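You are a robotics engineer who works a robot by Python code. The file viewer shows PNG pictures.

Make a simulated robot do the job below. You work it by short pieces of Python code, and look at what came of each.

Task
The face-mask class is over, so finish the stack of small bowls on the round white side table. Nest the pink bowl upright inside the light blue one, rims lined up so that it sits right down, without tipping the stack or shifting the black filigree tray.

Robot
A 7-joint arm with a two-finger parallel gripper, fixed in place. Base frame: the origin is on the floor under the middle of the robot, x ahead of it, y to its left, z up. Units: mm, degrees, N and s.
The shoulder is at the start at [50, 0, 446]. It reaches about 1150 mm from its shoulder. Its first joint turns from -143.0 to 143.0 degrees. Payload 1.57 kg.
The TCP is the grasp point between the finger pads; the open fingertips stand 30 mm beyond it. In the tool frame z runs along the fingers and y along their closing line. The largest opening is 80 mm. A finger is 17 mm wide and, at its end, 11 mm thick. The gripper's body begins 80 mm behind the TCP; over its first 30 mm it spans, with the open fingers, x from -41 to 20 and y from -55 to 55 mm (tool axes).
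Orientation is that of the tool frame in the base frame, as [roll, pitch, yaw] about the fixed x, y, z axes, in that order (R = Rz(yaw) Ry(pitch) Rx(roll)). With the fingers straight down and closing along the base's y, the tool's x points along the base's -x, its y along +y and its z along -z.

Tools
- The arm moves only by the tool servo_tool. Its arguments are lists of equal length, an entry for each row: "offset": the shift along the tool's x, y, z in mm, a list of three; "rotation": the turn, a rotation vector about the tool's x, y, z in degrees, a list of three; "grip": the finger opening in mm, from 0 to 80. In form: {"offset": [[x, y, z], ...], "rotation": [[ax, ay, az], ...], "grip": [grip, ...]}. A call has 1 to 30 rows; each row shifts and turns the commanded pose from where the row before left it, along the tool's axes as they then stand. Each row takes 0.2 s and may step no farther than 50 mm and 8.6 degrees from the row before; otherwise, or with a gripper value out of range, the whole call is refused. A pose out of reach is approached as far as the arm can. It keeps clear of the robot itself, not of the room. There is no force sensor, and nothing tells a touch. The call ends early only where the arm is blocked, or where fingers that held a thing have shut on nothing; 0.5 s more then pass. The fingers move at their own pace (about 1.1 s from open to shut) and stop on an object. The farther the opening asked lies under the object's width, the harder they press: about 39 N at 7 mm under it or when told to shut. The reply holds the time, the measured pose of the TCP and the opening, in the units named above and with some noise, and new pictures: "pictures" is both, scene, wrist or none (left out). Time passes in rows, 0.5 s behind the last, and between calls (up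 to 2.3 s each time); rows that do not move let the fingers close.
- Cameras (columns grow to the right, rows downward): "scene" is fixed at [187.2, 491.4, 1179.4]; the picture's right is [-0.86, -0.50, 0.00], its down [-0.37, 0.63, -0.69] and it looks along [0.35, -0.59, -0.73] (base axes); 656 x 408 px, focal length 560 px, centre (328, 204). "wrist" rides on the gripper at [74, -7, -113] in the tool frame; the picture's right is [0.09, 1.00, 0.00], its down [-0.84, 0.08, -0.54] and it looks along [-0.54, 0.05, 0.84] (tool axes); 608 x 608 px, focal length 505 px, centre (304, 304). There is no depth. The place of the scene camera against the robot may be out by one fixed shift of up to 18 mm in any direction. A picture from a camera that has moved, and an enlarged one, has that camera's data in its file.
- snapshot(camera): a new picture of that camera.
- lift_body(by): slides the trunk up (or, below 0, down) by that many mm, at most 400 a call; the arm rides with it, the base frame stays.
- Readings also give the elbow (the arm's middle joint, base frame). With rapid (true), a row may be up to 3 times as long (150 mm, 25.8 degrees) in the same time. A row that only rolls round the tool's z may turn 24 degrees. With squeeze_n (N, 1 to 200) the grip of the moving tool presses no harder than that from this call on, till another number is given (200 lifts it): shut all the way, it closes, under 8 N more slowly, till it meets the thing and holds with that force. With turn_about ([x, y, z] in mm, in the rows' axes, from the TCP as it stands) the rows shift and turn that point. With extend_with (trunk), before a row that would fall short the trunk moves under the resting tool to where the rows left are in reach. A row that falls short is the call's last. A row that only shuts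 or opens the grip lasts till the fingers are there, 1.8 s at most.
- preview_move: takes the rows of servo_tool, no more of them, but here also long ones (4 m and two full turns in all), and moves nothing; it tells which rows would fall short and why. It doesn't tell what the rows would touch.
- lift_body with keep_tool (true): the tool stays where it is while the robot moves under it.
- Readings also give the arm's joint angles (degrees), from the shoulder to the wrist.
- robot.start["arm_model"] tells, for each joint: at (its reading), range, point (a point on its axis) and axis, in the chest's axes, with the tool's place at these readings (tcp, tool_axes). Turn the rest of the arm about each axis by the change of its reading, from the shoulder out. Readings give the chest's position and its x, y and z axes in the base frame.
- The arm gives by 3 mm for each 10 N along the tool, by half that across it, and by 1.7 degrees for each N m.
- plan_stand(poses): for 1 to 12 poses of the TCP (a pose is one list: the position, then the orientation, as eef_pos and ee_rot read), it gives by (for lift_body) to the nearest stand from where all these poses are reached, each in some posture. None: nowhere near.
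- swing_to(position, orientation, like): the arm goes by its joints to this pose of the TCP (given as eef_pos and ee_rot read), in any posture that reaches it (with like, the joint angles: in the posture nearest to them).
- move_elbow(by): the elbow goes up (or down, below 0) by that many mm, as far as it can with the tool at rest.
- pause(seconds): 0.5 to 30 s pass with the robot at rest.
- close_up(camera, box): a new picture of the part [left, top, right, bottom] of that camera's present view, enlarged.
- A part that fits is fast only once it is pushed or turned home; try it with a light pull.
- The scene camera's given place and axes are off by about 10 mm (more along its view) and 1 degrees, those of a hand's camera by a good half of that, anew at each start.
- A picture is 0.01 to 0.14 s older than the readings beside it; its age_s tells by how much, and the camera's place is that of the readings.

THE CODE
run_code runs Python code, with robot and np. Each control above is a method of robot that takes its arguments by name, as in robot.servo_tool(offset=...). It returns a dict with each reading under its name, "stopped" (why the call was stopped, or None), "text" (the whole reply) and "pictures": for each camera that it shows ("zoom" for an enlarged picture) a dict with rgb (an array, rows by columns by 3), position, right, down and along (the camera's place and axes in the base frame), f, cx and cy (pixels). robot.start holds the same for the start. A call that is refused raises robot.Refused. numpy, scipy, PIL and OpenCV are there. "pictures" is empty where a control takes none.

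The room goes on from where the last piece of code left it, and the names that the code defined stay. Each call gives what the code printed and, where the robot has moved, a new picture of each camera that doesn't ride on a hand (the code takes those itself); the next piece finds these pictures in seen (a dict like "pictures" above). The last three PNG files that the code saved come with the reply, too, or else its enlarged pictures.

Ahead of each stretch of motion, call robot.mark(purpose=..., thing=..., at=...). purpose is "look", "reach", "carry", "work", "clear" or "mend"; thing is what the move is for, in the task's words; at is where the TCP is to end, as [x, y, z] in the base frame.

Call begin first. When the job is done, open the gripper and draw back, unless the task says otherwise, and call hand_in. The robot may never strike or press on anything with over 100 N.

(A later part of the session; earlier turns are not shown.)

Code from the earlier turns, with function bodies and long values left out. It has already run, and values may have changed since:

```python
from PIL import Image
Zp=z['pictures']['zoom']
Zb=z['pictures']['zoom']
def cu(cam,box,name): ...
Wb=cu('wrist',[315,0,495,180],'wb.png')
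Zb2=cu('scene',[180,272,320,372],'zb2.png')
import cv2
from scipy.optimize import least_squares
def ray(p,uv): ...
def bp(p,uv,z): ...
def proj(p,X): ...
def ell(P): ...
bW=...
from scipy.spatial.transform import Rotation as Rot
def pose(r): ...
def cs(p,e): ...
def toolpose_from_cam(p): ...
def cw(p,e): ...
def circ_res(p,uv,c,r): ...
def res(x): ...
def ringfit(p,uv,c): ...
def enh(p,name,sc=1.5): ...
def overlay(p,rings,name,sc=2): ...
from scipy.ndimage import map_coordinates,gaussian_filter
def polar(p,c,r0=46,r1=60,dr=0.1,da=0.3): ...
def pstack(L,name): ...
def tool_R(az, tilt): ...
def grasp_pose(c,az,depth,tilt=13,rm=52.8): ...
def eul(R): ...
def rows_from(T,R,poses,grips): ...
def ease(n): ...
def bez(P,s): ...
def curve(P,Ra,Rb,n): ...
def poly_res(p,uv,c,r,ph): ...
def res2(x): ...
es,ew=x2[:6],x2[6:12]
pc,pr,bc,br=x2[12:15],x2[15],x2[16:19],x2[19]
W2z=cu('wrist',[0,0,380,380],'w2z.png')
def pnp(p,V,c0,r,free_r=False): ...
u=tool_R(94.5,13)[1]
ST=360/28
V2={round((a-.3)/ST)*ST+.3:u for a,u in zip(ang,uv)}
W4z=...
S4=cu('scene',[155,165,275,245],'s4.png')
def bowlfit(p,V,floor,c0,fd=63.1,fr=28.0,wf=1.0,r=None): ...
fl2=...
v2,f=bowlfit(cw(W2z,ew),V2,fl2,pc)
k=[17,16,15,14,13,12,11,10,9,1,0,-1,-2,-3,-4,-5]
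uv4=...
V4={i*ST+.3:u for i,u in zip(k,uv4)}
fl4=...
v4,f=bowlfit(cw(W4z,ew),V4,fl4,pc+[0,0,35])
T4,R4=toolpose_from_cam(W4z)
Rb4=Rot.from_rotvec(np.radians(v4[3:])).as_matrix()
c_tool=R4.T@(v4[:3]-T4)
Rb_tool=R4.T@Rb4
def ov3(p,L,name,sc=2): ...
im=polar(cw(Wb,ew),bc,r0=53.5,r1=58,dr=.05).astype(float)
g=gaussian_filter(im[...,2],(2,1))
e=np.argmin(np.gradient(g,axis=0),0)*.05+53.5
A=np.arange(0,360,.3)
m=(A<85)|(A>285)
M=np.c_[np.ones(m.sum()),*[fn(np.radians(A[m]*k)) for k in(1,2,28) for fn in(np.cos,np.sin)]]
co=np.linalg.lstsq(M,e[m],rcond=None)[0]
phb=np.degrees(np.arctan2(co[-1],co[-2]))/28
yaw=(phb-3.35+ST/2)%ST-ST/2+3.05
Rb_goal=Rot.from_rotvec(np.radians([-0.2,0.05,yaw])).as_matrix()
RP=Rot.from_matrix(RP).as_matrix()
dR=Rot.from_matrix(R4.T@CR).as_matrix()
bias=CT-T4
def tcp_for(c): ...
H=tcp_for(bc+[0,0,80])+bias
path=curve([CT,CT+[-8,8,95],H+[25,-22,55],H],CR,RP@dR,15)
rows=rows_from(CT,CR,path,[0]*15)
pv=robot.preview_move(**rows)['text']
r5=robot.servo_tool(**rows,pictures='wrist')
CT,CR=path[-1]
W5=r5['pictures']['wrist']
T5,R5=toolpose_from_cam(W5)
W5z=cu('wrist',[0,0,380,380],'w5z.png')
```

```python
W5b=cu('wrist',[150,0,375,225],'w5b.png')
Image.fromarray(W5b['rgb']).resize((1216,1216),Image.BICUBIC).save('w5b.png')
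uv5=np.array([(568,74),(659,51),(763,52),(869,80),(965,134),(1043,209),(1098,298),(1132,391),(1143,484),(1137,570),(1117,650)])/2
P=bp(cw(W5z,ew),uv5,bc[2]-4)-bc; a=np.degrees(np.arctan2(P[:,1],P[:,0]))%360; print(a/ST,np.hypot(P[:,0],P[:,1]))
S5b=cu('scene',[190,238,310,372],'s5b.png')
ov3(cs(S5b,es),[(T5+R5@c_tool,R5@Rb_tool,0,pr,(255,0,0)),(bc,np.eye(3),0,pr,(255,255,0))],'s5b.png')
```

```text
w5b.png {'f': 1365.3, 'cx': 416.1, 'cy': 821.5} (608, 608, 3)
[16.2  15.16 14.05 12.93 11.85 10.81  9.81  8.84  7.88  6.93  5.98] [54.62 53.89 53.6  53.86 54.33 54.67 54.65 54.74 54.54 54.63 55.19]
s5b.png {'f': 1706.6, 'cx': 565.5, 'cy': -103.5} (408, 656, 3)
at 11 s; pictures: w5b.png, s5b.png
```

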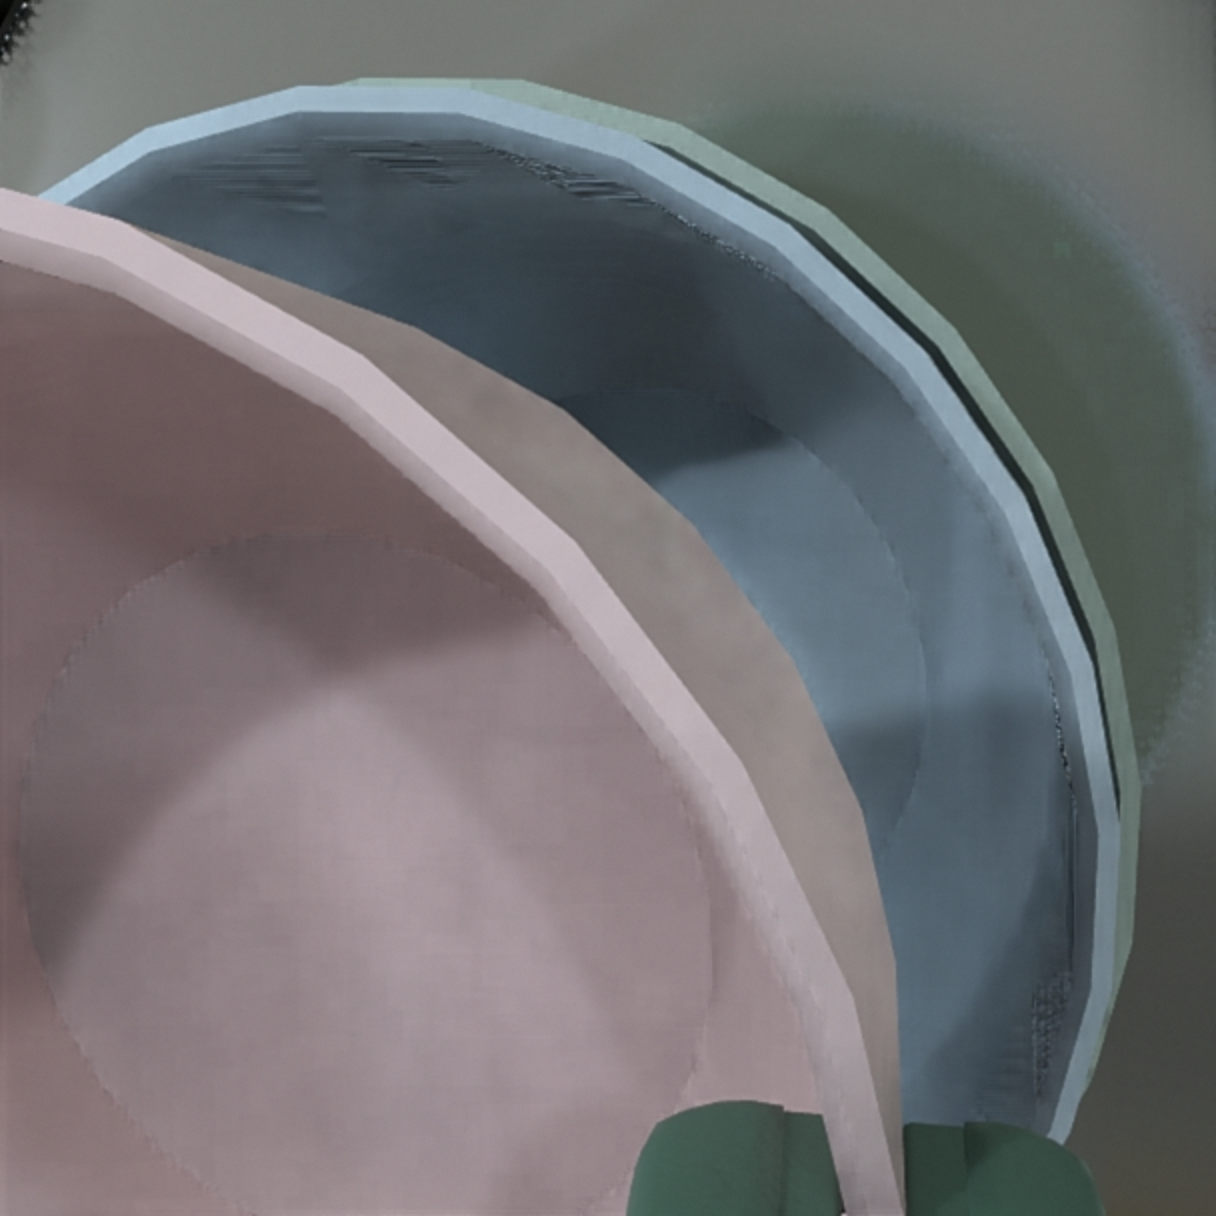

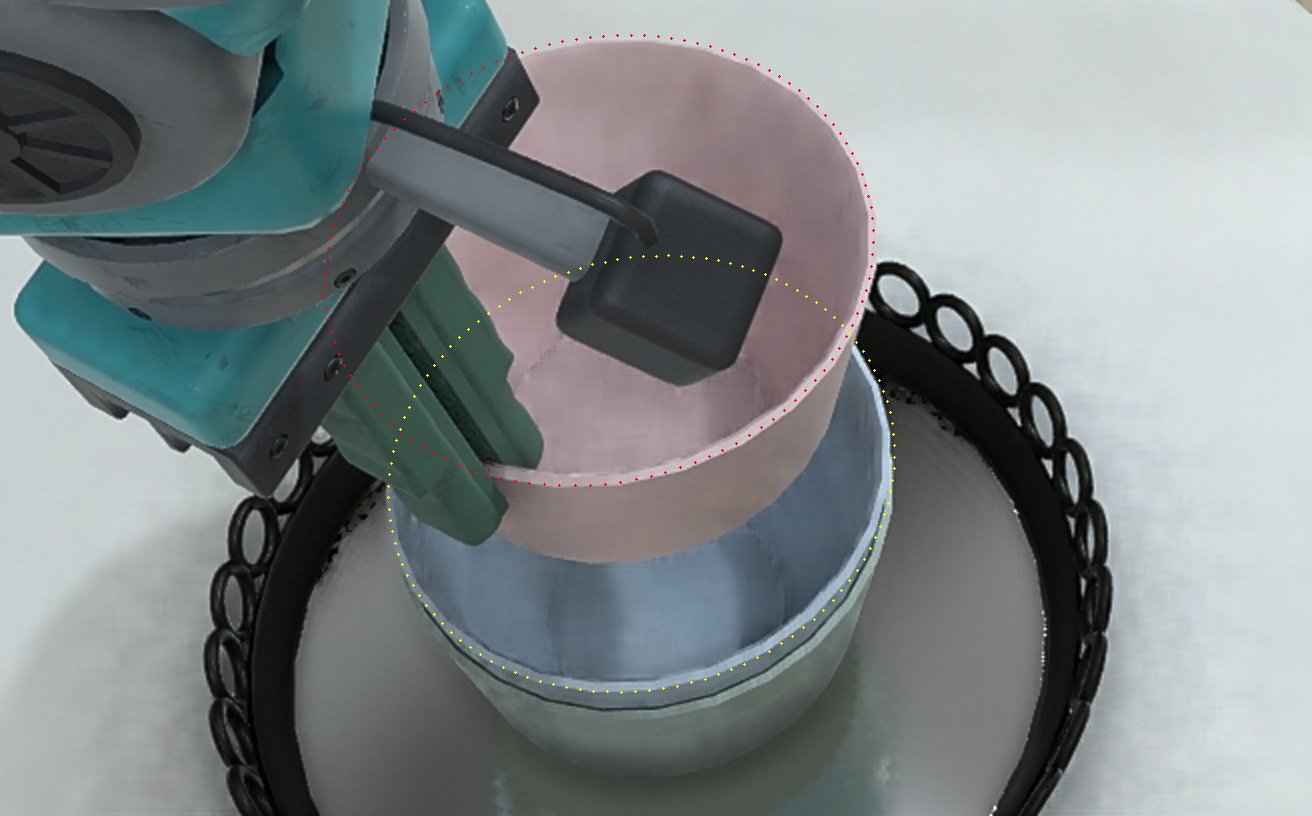

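```python
uv5=np.array([(142,130),(297,87),(469,87),(643,139),(797,231),(927,353),(1025,497),(1089,655),(1118,814),(1114,964),(1085,1097)])/2
V5={i*ST:u for i,u in zip(range(16,5,-1),uv5)}
fl5=np.array([(600,394),(665,388),(730,403),(790,432),(850,492),(895,570),(922,660),(926,720),(915,790),(895,835)])/2
for wf in (1,0.3):
    v5,f=bowlfit(cw(W5b,ew),V5,fl5,bc,wf=wf); print(v5,f)
a=np.radians(list(V5))
s=least_squares(lambda v:(proj(cw(W5b,ew),np.c_[pr*np.cos(a+v[3]),pr*np.sin(a+v[3]),0*a]+v[:3])-uv5).ravel(),np.r_[bc,0]); print(s.x,s.fun)
# first view with the same model
uvb=np.array([(42,300),(54,360),(78,420),(111,467),(155,503),(205,527),(262,536),(322,534),(382,520),(574,222),(570,280)])
flb=[(148,230),(160,170),(200,122),(270,100),(335,116),(372,165),(381,220),(365,285),(320,335),(255,353),(190,333),(155,285)]
def rings(p,L,v):
    Rb=Rot.from_rotvec(np.radians([v[3],v[4],0])).as_matrix(); out=[]
    for uv,fd,fr in L:
        d=ray(p,uv)@Rb; o=Rb.T@(p['position']-v[:3]); t=(-fd-o[2])/d[:,2]; Q=o+d*t[:,None]; out.append(np.hypot(Q[:,0],Q[:,1])-fr)
    return np.concatenate(out)
s=least_squares(lambda v:rings(cw(Wb,ew),[(bW,0,55.45),(flb,63.1,28)],v),np.r_[bc,0,0]); print(s.x,s.fun)
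print('pink now',T5+R5@c_tool)
```

```text
[476.79 194.48 515.78  -1.02   0.08   0.71] [ 5.93  3.18  3.96  2.79  0.09  2.5  -3.99 -1.44 -3.38 -4.38 -1.68 -4.73  0.76 -3.38  2.3  -1.97  2.52  0.4   1.07  3.76 -4.31  8.14 -2.58 -0.78
 -0.27  0.76 -0.51 -1.34 -0.05  1.33  2.89  2.98]
[476.68 194.21 515.2   -2.5    1.73   0.14] [ 3.25  1.6   2.51  1.88 -0.2   2.42 -3.37 -0.67 -2.27 -2.96 -0.51 -3.04  1.64 -1.92  2.67 -1.25  2.36 -0.04  0.46  1.92 -5.19  4.82 -3.52 -2.5
 -1.78 -0.86 -0.43  0.2   1.49  2.46  3.52  3.9 ]
[476.74 194.42 515.43   0.01] [ 7.63  2.48  4.88  2.12  0.28  1.79 -4.35 -2.19 -4.11 -5.13 -2.59 -5.37 -0.19 -3.79  1.39 -2.08  1.68  0.62  0.29  4.26 -5.03  8.81]
[474.33 194.7  519.89   0.06   0.1 ] [ 0.12  0.37  0.47  0.41 -0.31 -0.44 -0.9  -0.06 -0.06 -0.2  -0.47 -0.38  0.32  0.98  0.77  0.59 -0.14 -0.5  -0.6  -0.5  -0.27 -0.49 -0.21  0.88
  0.78 -0.25  0.29 -0.   -0.13  0.41  0.47 -0.26  0.12  0.1 ]
pink now [475.65 194.44 599.34]
at 11 s; pictures: none, as the robot has not moved
```

```python
Image.fromarray(Wb['rgb']).resize((1216,1216),Image.BICUBIC).save('a.png')
Image.fromarray(Zb2['rgb'][:,120:520]).resize((1200,1224),Image.BICUBIC).save('b.png')
Image.fromarray(Zp['rgb'][30:380,120:490]).resize((1110,1050),Image.BICUBIC).save('c.png')
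```

```text
at 11 s; pictures: a.png, b.png, c.png
```

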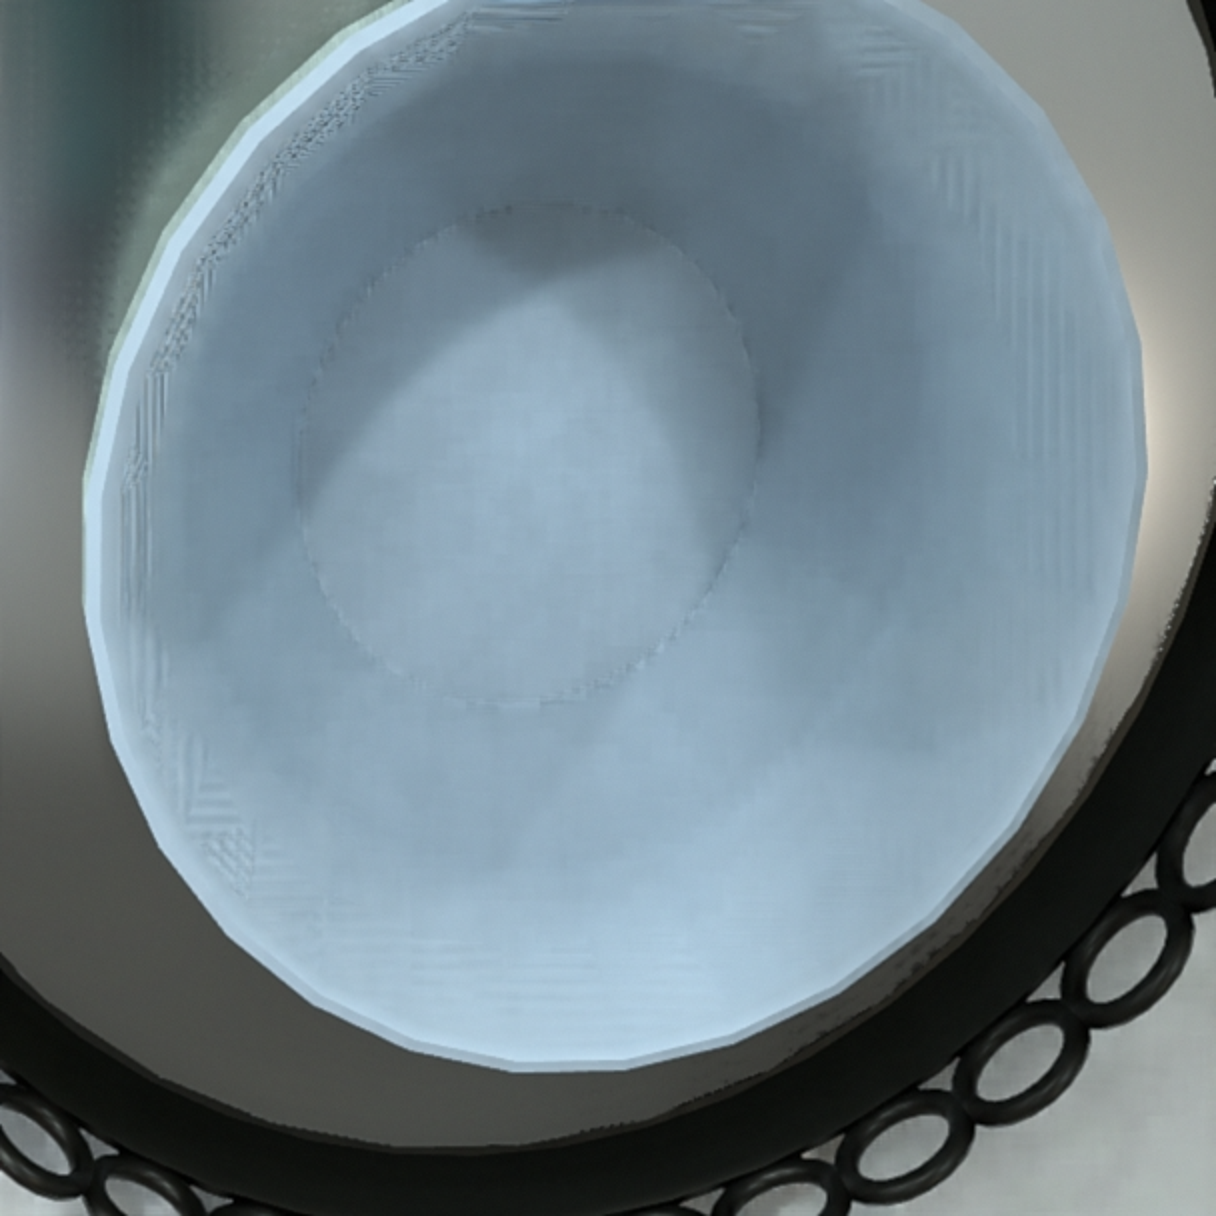

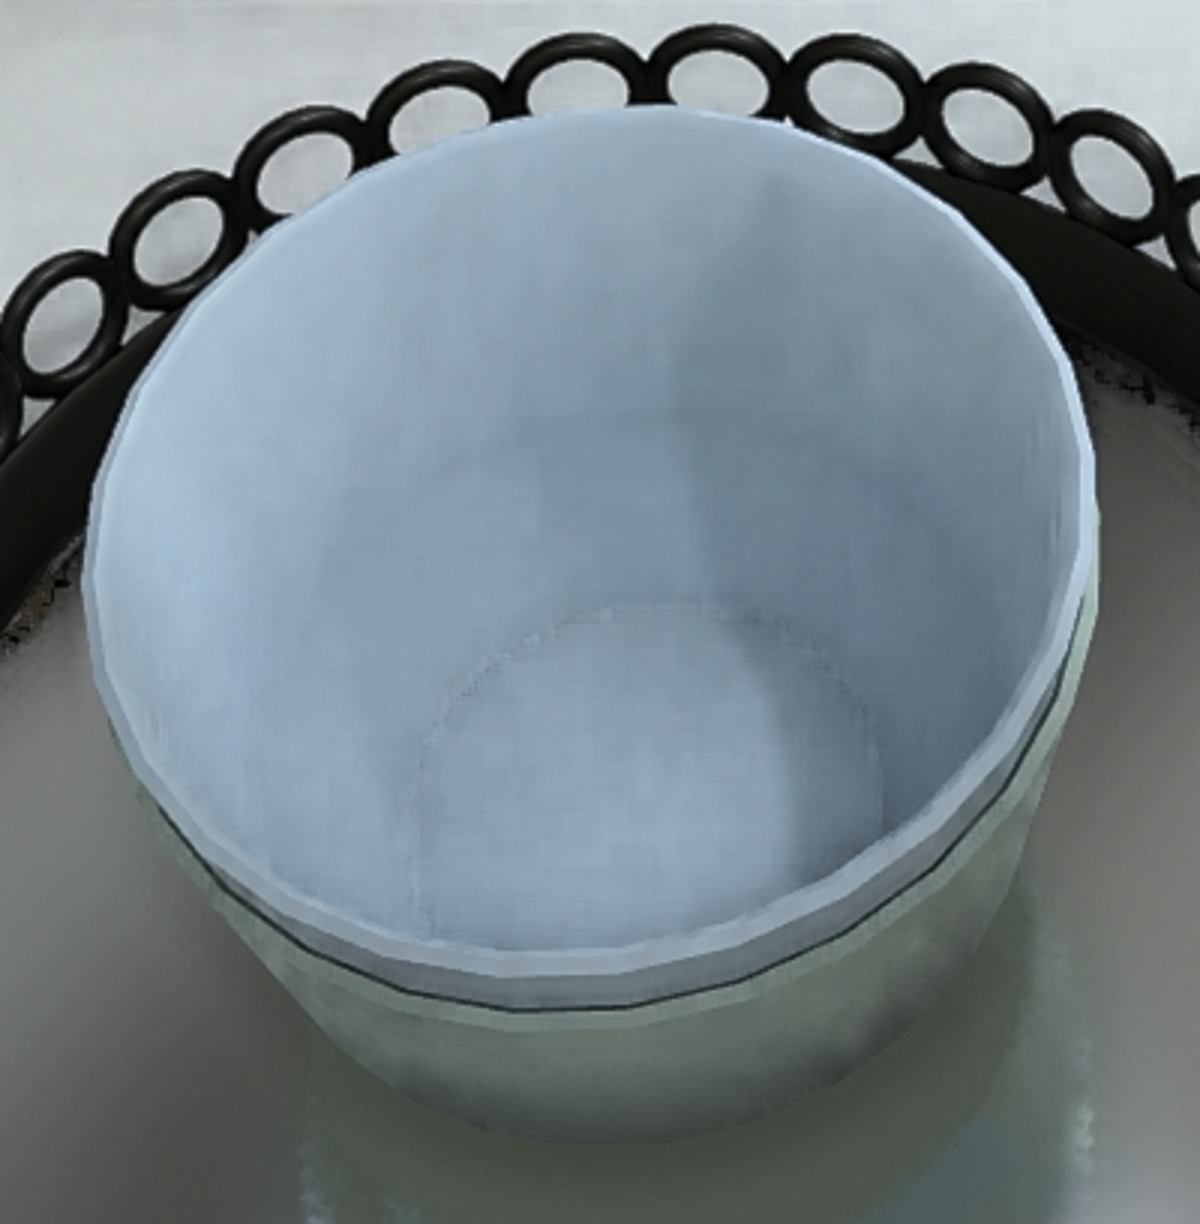

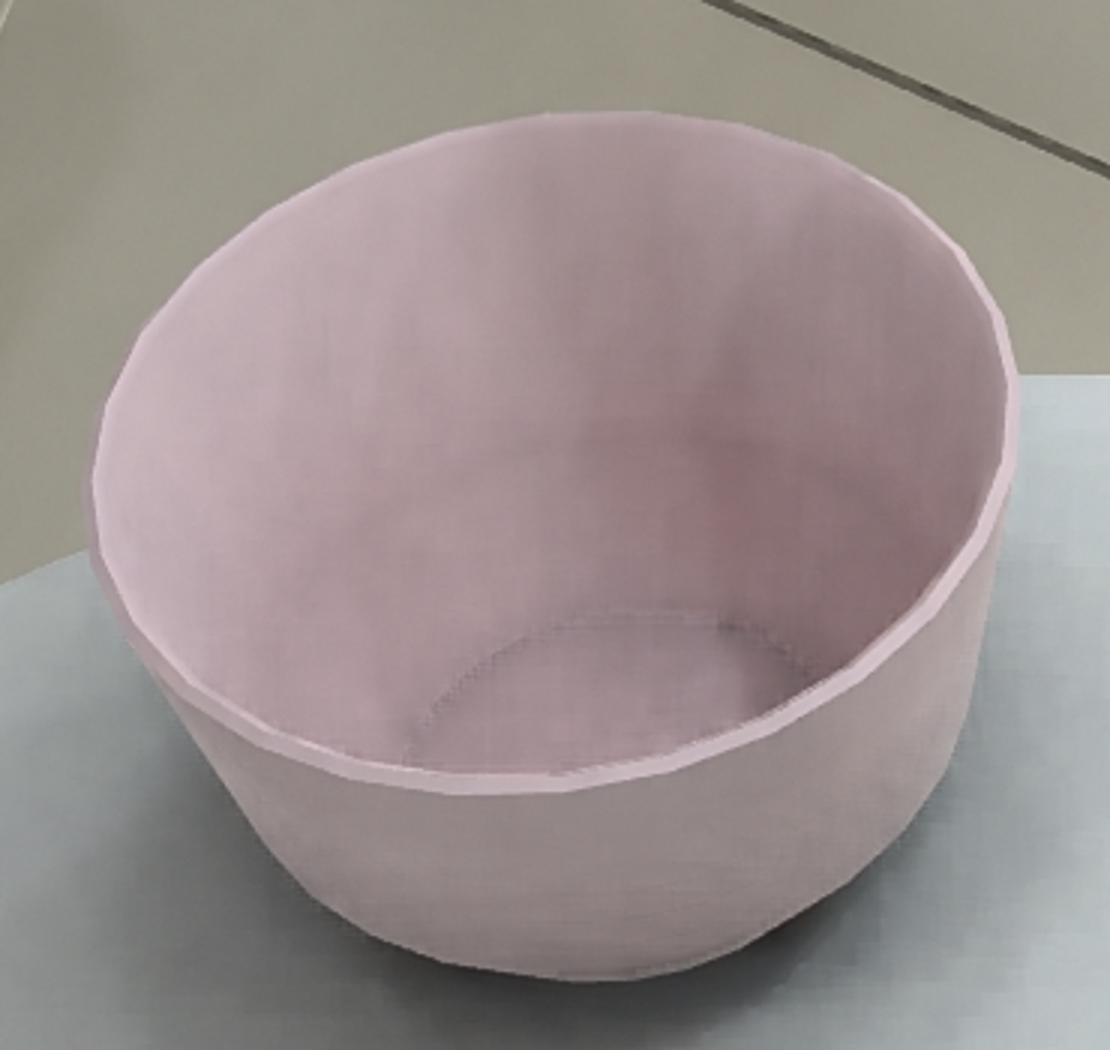

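```python
ub=np.array([(351,36),(249,127),(168,240),(114,362),(86,485),(84,605),(108,735),(157,845),(225,935),(310,1004),(407,1050),(514,1073),(624,1072),(732,1048),(836,1000),(934,928),(1019,835),(1085,724),(1129,601),(1149,471),(1141,340),(1107,218),(1047,112),(963,27)])/2
P=bp(cw(Wb,ew),ub,519.5); e_=ell(P); print(e_); Q=P[:,:2]-e_['c']; a=np.degrees(np.arctan2(Q[:,1],Q[:,0]))%360
print(np.c_[a/ST,np.hypot(*Q.T),np.r_[0,np.linalg.norm(np.diff(Q,axis=0),axis=1)]])
P=bp(cw(W5b,ew),uv5,517); print(np.linalg.norm(np.diff(P,axis=0),axis=1))
us=np.array([(82,585),(93,683),(133,778),(197,860),(284,921),(388,961),(500,977),(618,974),(733,950),(840,903),(935,833),(1012,745),(1066,647),(1094,547),(1096,457),(1073,365),(1026,279),(962,211),(880,158),(788,123),(690,106),(590,107),(490,126)])/3+[120,0]
P=bp(cs(Zb2,es),us,519.5); Q=P[:,:2]-bc[:2]; a=np.degrees(np.arctan2(Q[:,1],Q[:,0]))%360
print(np.c_[a/ST,np.hypot(*Q.T),np.r_[0,np.linalg.norm(np.diff(Q,axis=0),axis=1)]])
```

```text
{'c': array([474.4, 194.8]), 'ax': array([55.4, 55.2]), 'ang': np.float64(54.3), 'rms': np.float64(0.09)}
[[17.   55.2   0.  ]
 [17.99 55.32 12.28]
 [19.   55.33 12.47]
 [19.97 55.32 12.14]
 [20.93 55.37 11.79]
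 [21.86 55.24 11.62]
 [22.94 55.28 13.37]
 [23.98 55.26 12.77]
 [24.98 55.28 12.45]
 [25.99 55.24 12.43]
 [26.99 55.17 12.35]
 [ 0.   55.16 12.56]
 [ 1.01 55.27 12.42]
 [ 1.99 55.46 12.16]
 [ 2.97 55.53 12.18]
 [ 3.97 55.55 12.5 ]
 [ 4.98 55.53 12.56]
 [ 6.   55.34 12.57]
 [ 7.01 55.19 12.52]
 [ 8.02 55.18 12.52]
 [ 9.04 55.16 12.55]
 [10.02 55.3  12.2 ]
 [10.98 55.36 11.91]
 [11.94 55.24 11.83]]
[12.79 13.06 13.11 12.49 12.24 12.01 12.07 11.97 11.76 11.33]
[[ 3.07 56.04  0.  ]
 [ 4.06 56.48 12.48]
 [ 5.08 56.77 12.94]
 [ 6.08 57.14 12.68]
 [ 7.04 57.   12.35]
 [ 8.01 56.68 12.35]
 [ 8.97 56.19 12.05]
 [ 9.94 56.13 12.3 ]
 [10.91 56.27 12.11]
 [11.87 56.15 12.13]
 [12.87 55.7  12.57]
 [13.92 55.22 12.99]
 [14.98 55.01 13.06]
 [16.01 55.05 12.73]
 [16.94 55.08 11.49]
 [17.95 54.97 12.39]
 [18.99 55.   12.85]
 [19.97 55.01 12.05]
 [20.96 54.88 12.23]
 [21.94 54.78 11.95]
 [22.89 54.7  11.73]
 [23.84 54.58 11.53]
 [24.78 54.38 11.57]]
at 11 s; pictures: none, as the robot has not moved
```

```python
bc2=np.array([475.7,195.1,518.0])
pn=T5+R5@c_tool
goal=CT+(bc2+[0,0,26]-pn); print(goal)
path=curve([CT,np.r_[goal[:2],CT[2]-20],goal],CR,CR,7)
r6=robot.servo_tool(**rows_from(CT,CR,path,[0]*7),pictures='wrist'); print(r6['text'])
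CT,CR=path[-1]
W6=r6['pictures']['wrist']; T6,R6=toolpose_from_cam(W6); print(CT,T6,eul(R6),T6+R6@c_tool)
W6z=cu('wrist',[0,0,380,380],'w6z.png')
L=[(T6+R6@c_tool,R6@Rb_tool,0,pr,(255,0,0)),(bc2,np.eye(3),0,pr,(255,255,0))]
ov3(cw(W6z,ew),L,'w6z.png')
S6=cu('scene',[180,265,320,372],'s6.png')
ov3(cs(S6,es),L,'s6.png')
```

```text
[469.53 250.93 559.99]
t: 12.5
eef_pos: [470.5, 249.6, 559.7]
ee_rot: [-167.5, 0.8, -178.9]
opening: 1.7
joint angles: [-22.1, 7.7, -14.4, 21.2, 15.8, 25.4, 27.1]
elbow: [270.1, 224.6, 930.1]
joints allow a turn about the tool's z of: [150.0, -220.0]
trunk travel left (down, up): [-166.0, 44.0]
chest position: [-0.2, 1.6, 531.3]
chest axes: [[1.0, 0.0, -0.0013], [0.0, 1.0, -0.0025], [0.0013, 0.0025, 1.0]]
[469.53 250.93 559.99] [469.64 251.67 561.19] [-167.5     0.68 -178.82] [474.92 195.31 544.73]
w6z.png {'f': 808.4, 'cx': 486.4, 'cy': 486.4} (608, 608, 3)
s6.png {'f': 2137.2, 'cx': 625.4, 'cy': -232.6} (408, 656, 3)
at 12 s; pictures: scene, w6z.png, s6.png
```

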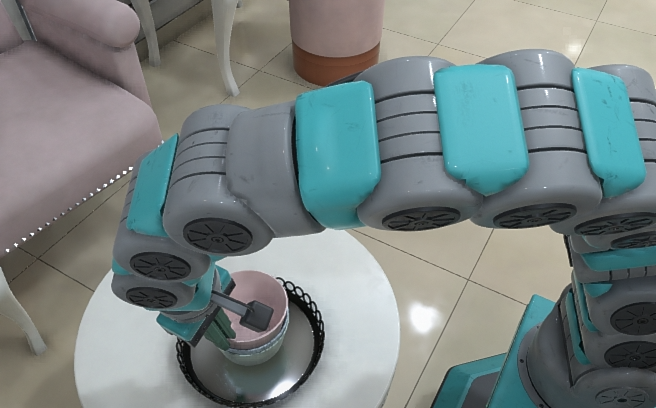

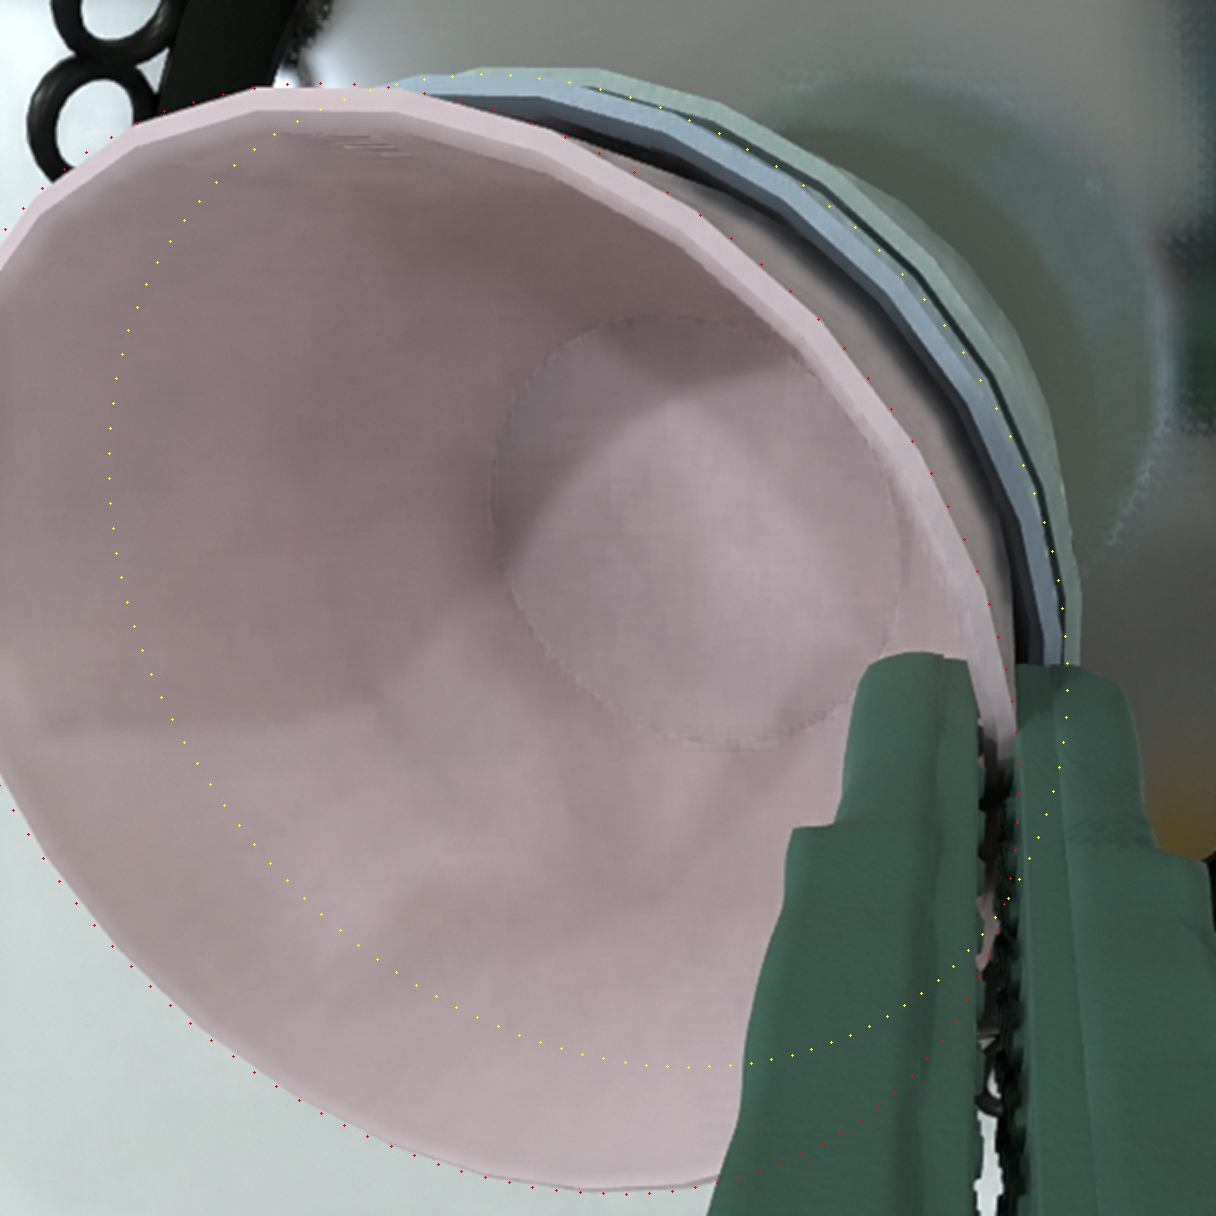

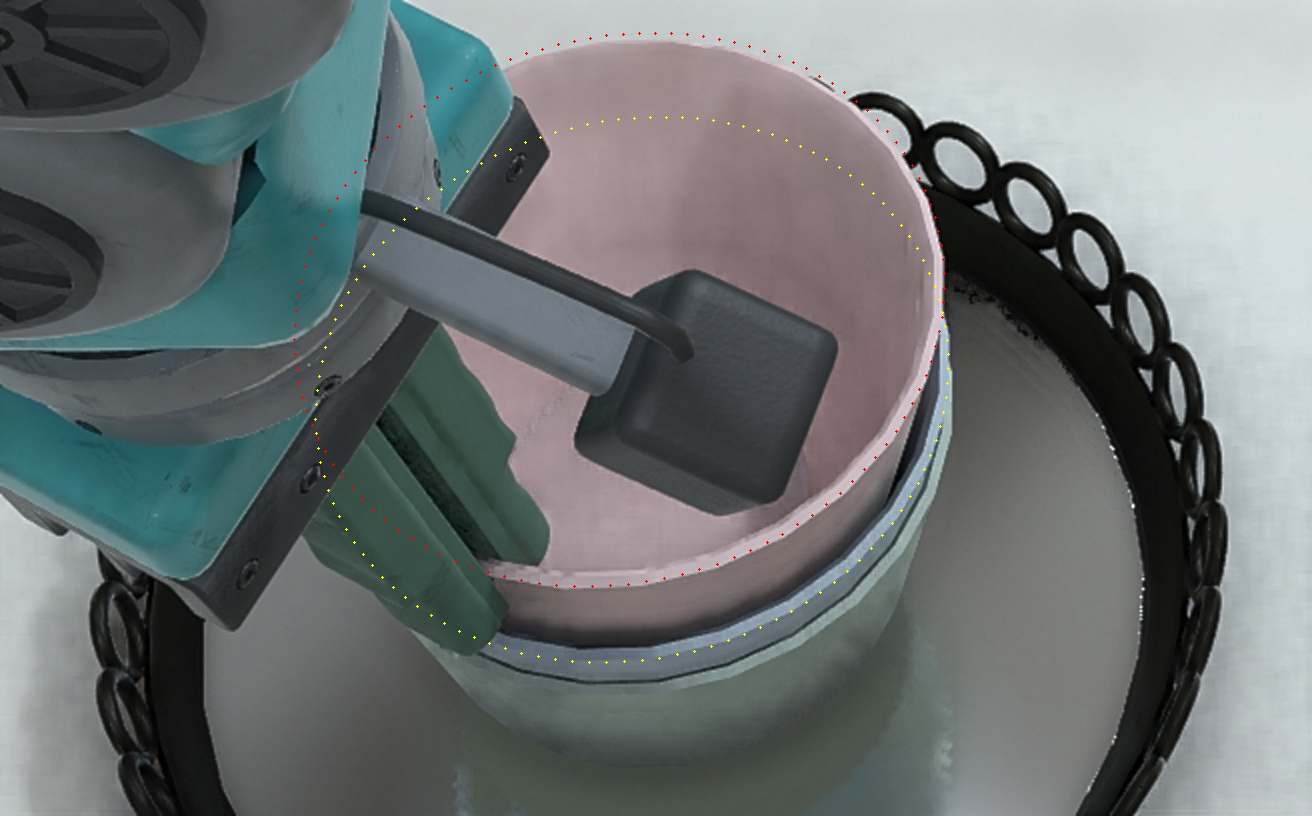

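```python
uv6=np.array([(420,75),(544,77),(675,109),(798,178),(901,276),(980,394),(1036,518),(1061,644)])/2
i6=list(range(15,7,-1))
def tri(p,u,q,v):
    a=ray(p,u)[0]; b=ray(q,v)[0]; t=np.linalg.lstsq(np.c_[a,-b],q['position']-p['position'],rcond=None)[0]
    return (p['position']+a*t[0]+q['position']+b*t[1])/2
for i,u_ in zip(i6,uv6):
    X=tri(cw(W6z,ew),u_,cw(W5b,ew),uv5[16-i]); print(i,X,X[:2]-pr*np.array([np.cos(np.radians(i*ST)),np.sin(np.radians(i*ST))]))
a=np.radians(np.array(i6)*ST)
s=least_squares(lambda v:(proj(cw(W6z,ew),np.c_[pr*np.cos(a+v[3]),pr*np.sin(a+v[3]),0*a]+v[:3])-uv6).ravel(),np.r_[bc,0]); print(s.x,s.fun)
for z in(516,517,518,519,520):
    s=least_squares(lambda v:circ_res(cw(W6z,ew),uv6,[*v,z],pr),bc[:2]); print(z,s.x,s.fun)
pn=T6+R6@c_tool
s=least_squares(lambda v:circ_res(cw(W6z,ew),uv4[:9],[*v,pn[2]],pr),bc[:2]); print('pink',pn,s.x,s.fun)
print('outer fingertip',np.array([[0,1.5,30],[0,5,30],[0,12,30]])@R6.T+T6)
```

```text
15 [421.96 180.98 516.63] [476.2  193.36]
14 [420.12 195.2  520.15] [475.76 195.2 ]
13 [421.31 208.18 521.02] [475.55 195.8 ]
12 [426.   218.53 516.49] [476.13 194.39]
11 [433.16 228.39 513.86] [476.66 193.7 ]
10 [441.77 237.51 516.02] [476.46 194.01]
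9 [451.57 244.64 518.84] [475.71 194.51]
8 [460.1  249.86 528.2 ] [472.48 195.61]
[475.16 194.91 520.07  -0.  ] [-0.58 -1.55  0.13 -1.34 -0.79  1.48 -1.1   2.17  0.32  1.65  1.72  0.07  0.45 -0.42 -0.05 -2.34]
516 [475.66 193.85] [ 0.04 -0.17  0.18  0.24 -0.04 -0.41 -0.06  0.27]
517 [475.53 194.11] [-0.04 -0.18  0.2   0.28  0.01 -0.38 -0.08  0.19]
518 [475.4  194.37] [-0.12 -0.2   0.22  0.32  0.05 -0.36 -0.09  0.12]
519 [475.28 194.64] [-0.19 -0.22  0.24  0.37  0.1  -0.33 -0.11  0.04]
520 [475.15 194.9 ] [-0.26 -0.23  0.27  0.41  0.14 -0.3  -0.12 -0.03]
pink [474.92 195.31 544.73] [474.86 195.31] [ 0.04  0.01 -0.14 -0.16  0.07  0.19  0.17 -0.03 -0.2 ]
outer fingertip [[470.09 246.65 531.58]
 [470.03 250.06 530.82]
 [469.91 256.9  529.31]]
at 12 s; pictures: none, as the robot has not moved
```

```python
goal=CT+[0.4,-0.6,-11.5]
path=curve([CT,np.r_[goal[:2],CT[2]-4],goal],CR,CR,5)
r7=robot.servo_tool(**rows_from(CT,CR,path,[0]*5),pictures='wrist'); print(r7['text'])
CT,CR=path[-1]
T7,R7=toolpose_from_cam(r7['pictures']['wrist']); print(T7+R7@c_tool)
W7z=cu('wrist',[0,0,380,380],'w7z.png')
L=[(T7+R7@c_tool,R7@Rb_tool,0,pr,(255,0,0)),(np.array([475.4,194.5,518.5]),np.eye(3),0,pr,(255,255,0))]
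ov3(cw(W7z,ew),L,'w7z.png')
S7=cu('scene',[180,272,320,372],'s7.png')
```

```text
t: 13.7
eef_pos: [471.2, 250.1, 551.3]
ee_rot: [-167.4, 0.8, -178.8]
opening: 1.7
joint angles: [-22.3, 7.8, -14.5, 21.4, 15.9, 24.9, 27.1]
elbow: [273.3, 228.5, 924.6]
joints allow a turn about the tool's z of: [150.0, -230.0]
trunk travel left (down, up): [-166.0, 44.0]
chest position: [-0.5, 1.6, 531.5]
chest axes: [[1.0, 0.0001, -0.0008], [-0.0001, 1.0, -0.0023], [0.0008, 0.0023, 1.0]]
[475.53 194.18 535.84]
w7z.png {'f': 808.4, 'cx': 486.4, 'cy': 486.4} (608, 608, 3)
s7.png {'f': 2286.8, 'cx': 646.2, 'cy': -277.4} (408, 656, 3)
at 14 s; pictures: scene, w7z.png, s7.png
```

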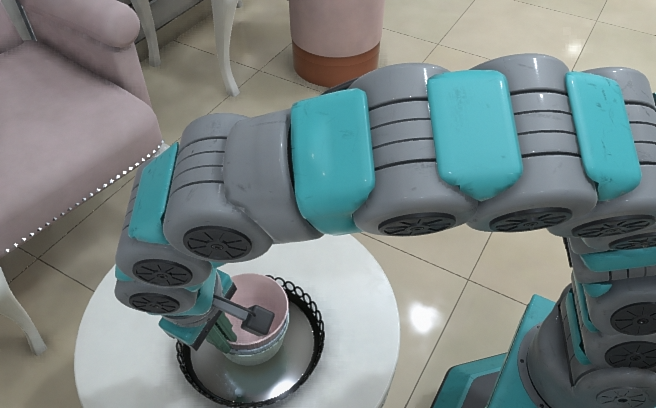

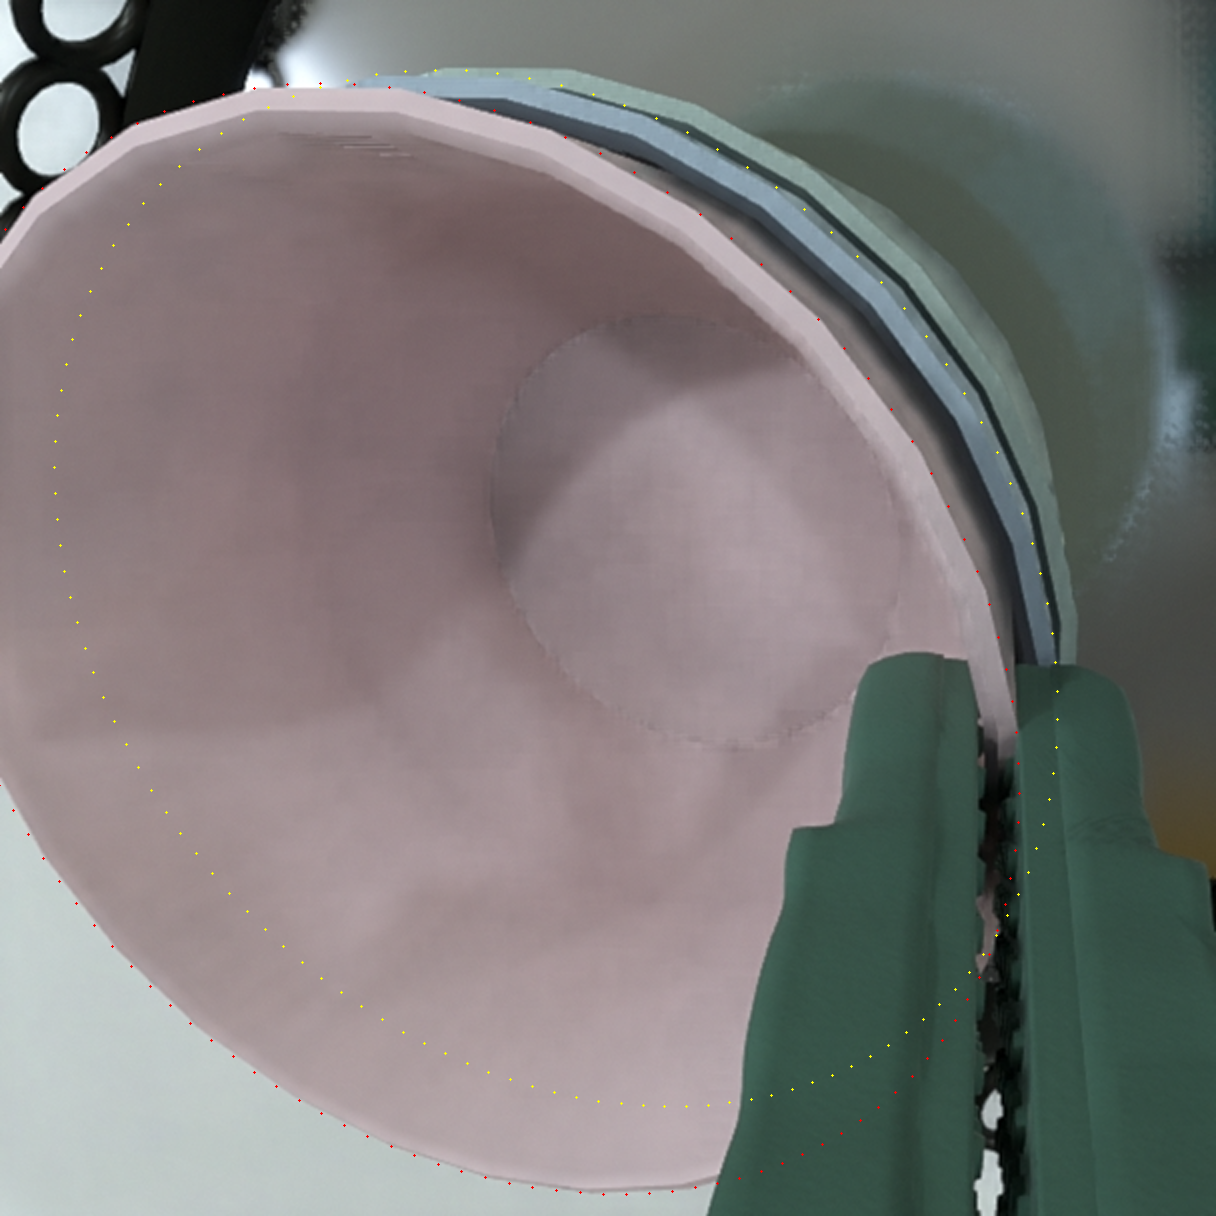

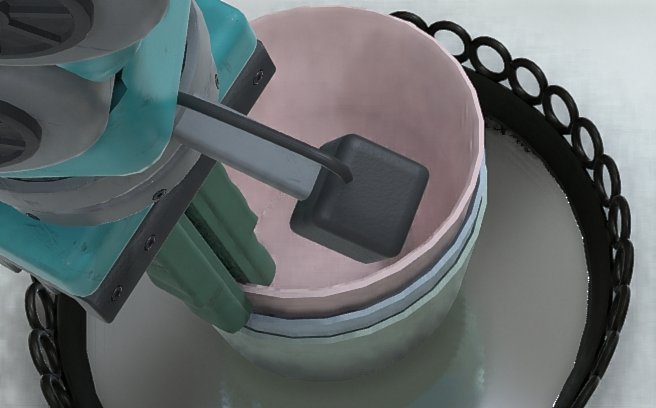

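```python
goal=CT+[0,0,3.4]
path=[(CT+[0,0,2.0],CR),(goal,CR)]
r8=robot.servo_tool(**rows_from(CT,CR,path,[0]*2),pictures='wrist'); print(r8['text'])
CT,CR=path[-1]
T8,R8=toolpose_from_cam(r8['pictures']['wrist']); print(T8+R8@c_tool,CT-T8)
S8=cu('scene',[180,272,320,372],'s8.png')
```

```text
t: 14.2
eef_pos: [471.1, 250.3, 551.6]
ee_rot: [-167.5, 0.8, -178.9]
opening: 1.7
joint angles: [-22.3, 7.8, -14.4, 21.4, 15.9, 24.9, 27.1]
elbow: [272.3, 227.6, 925.4]
joints allow a turn about the tool's z of: [150.0, -230.0]
trunk travel left (down, up): [-166.0, 44.0]
chest position: [-0.3, 1.6, 531.2]
chest axes: [[1.0, 0.0, -0.0012], [0.0, 1.0, -0.0024], [0.0012, 0.0024, 1.0]]
[476.3  195.4  534.83] [-1.1  -1.4   0.52]
s8.png {'f': 2286.8, 'cx': 646.2, 'cy': -277.4} (408, 656, 3)
at 14 s; pictures: scene, s8.png
```

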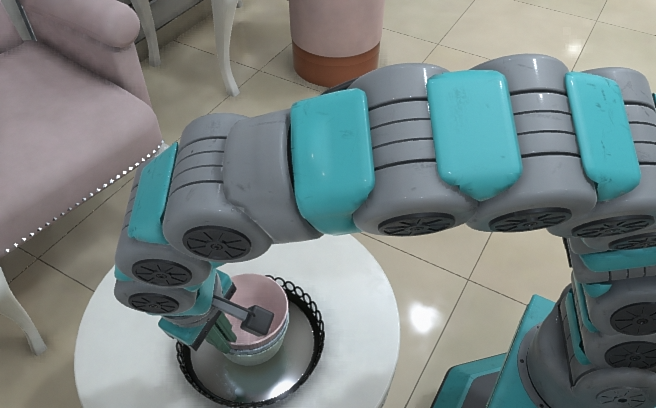

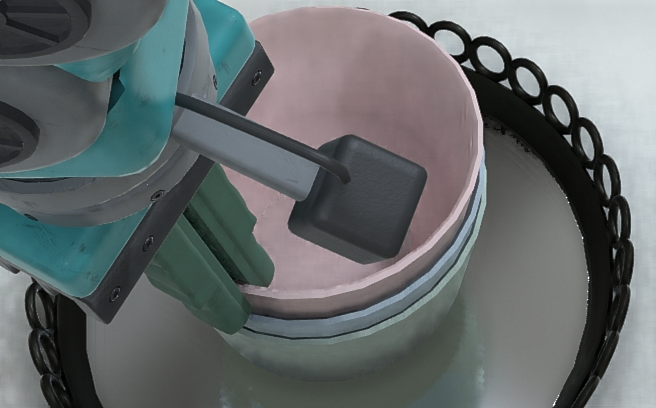

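```python
END=CT-130*CR[:,2]
robot.mark(purpose='clear',thing='pink bowl',at=END.tolist())
g=CT-0.6*CR[:,2]
path=[(g,CR)]*3
r9=robot.servo_tool(**rows_from(CT,CR,path,[14]*3),pictures='wrist'); print(r9['text'])
CT,CR=path[-1]
W9z=cu('wrist',[0,0,380,380],'w9z.png')
S9=cu('scene',[180,272,320,372],'s9.png')
```

```text
t: 15.4
eef_pos: [469.4, 250.1, 551.5]
ee_rot: [-167.5, 1.0, -178.8]
opening: 14.2
joint angles: [-22.4, 7.7, -14.4, 21.6, 16.0, 24.8, 27.0]
elbow: [272.2, 226.9, 926.3]
joints allow a turn about the tool's z of: [150.0, -230.0]
trunk travel left (down, up): [-166.0, 44.0]
chest position: [-0.2, 1.6, 531.3]
chest axes: [[1.0, 0.0, -0.0012], [0.0, 1.0, -0.0025], [0.0012, 0.0025, 1.0]]
w9z.png {'f': 808.4, 'cx': 486.4, 'cy': 486.4} (608, 608, 3)
s9.png {'f': 2286.8, 'cx': 646.2, 'cy': -277.4} (408, 656, 3)
at 15 s; pictures: scene, w9z.png, s9.png
```

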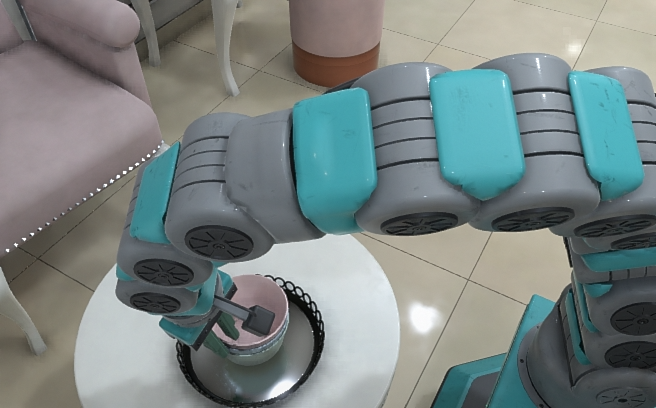

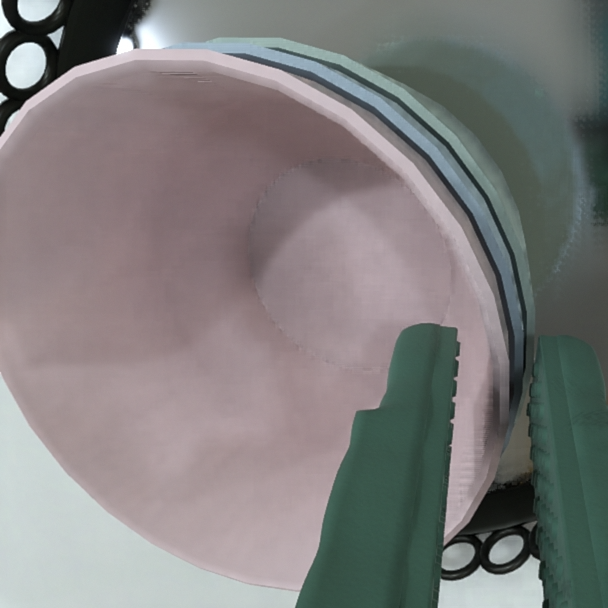

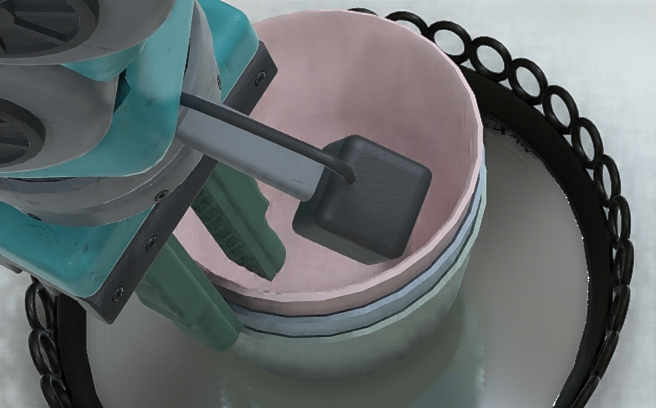

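```python
END=CT-150*CR[:,2]+[45,10,0]
robot.mark(purpose='clear',thing='pink bowl',at=END.tolist())
path=curve([CT,CT-80*CR[:,2],END],CR,CR,9)
r10=robot.servo_tool(**rows_from(CT,CR,path,[14,14,24,38,52,66,80,80,80]),pictures='wrist'); print(r10['text'])
CT,CR=path[-1]
W10=r10['pictures']['wrist']; Image.fromarray(W10['rgb']).save('w10.png')
S10=cu('scene',[180,272,320,372],'s10.png')
Image.fromarray(S10['rgb'][:,120:520]).resize((1200,1224),Image.BICUBIC).save('s10.png')
S11=cu('scene',[170,265,335,408],'s11.png')
Image.fromarray(np.vstack([Zb['rgb'],S11['rgb']])).save('s11.png')
```

```text
t: 17.7
eef_pos: [512.2, 294.0, 700.3]
ee_rot: [-167.3, 1.2, -178.7]
opening: 79.8
joint angles: [-15.9, 10.7, -13.1, 9.6, 11.2, 37.2, 32.1]
elbow: [304.1, 215.3, 959.1]
joints allow a turn about the tool's z of: [140.0, -200.0]
trunk travel left (down, up): [-166.0, 44.0]
chest position: [-0.1, 1.7, 531.3]
chest axes: [[1.0, 0.0, -0.0016], [0.0, 1.0, -0.0026], [0.0016, 0.0026, 1.0]]
s10.png {'f': 2286.8, 'cx': 646.2, 'cy': -277.4} (408, 656, 3)
s11.png {'f': 1599.1, 'cx': 543.4, 'cy': -174.0} (408, 656, 3)
at 18 s; pictures: scene, w10.png, s10.png, s11.png
```

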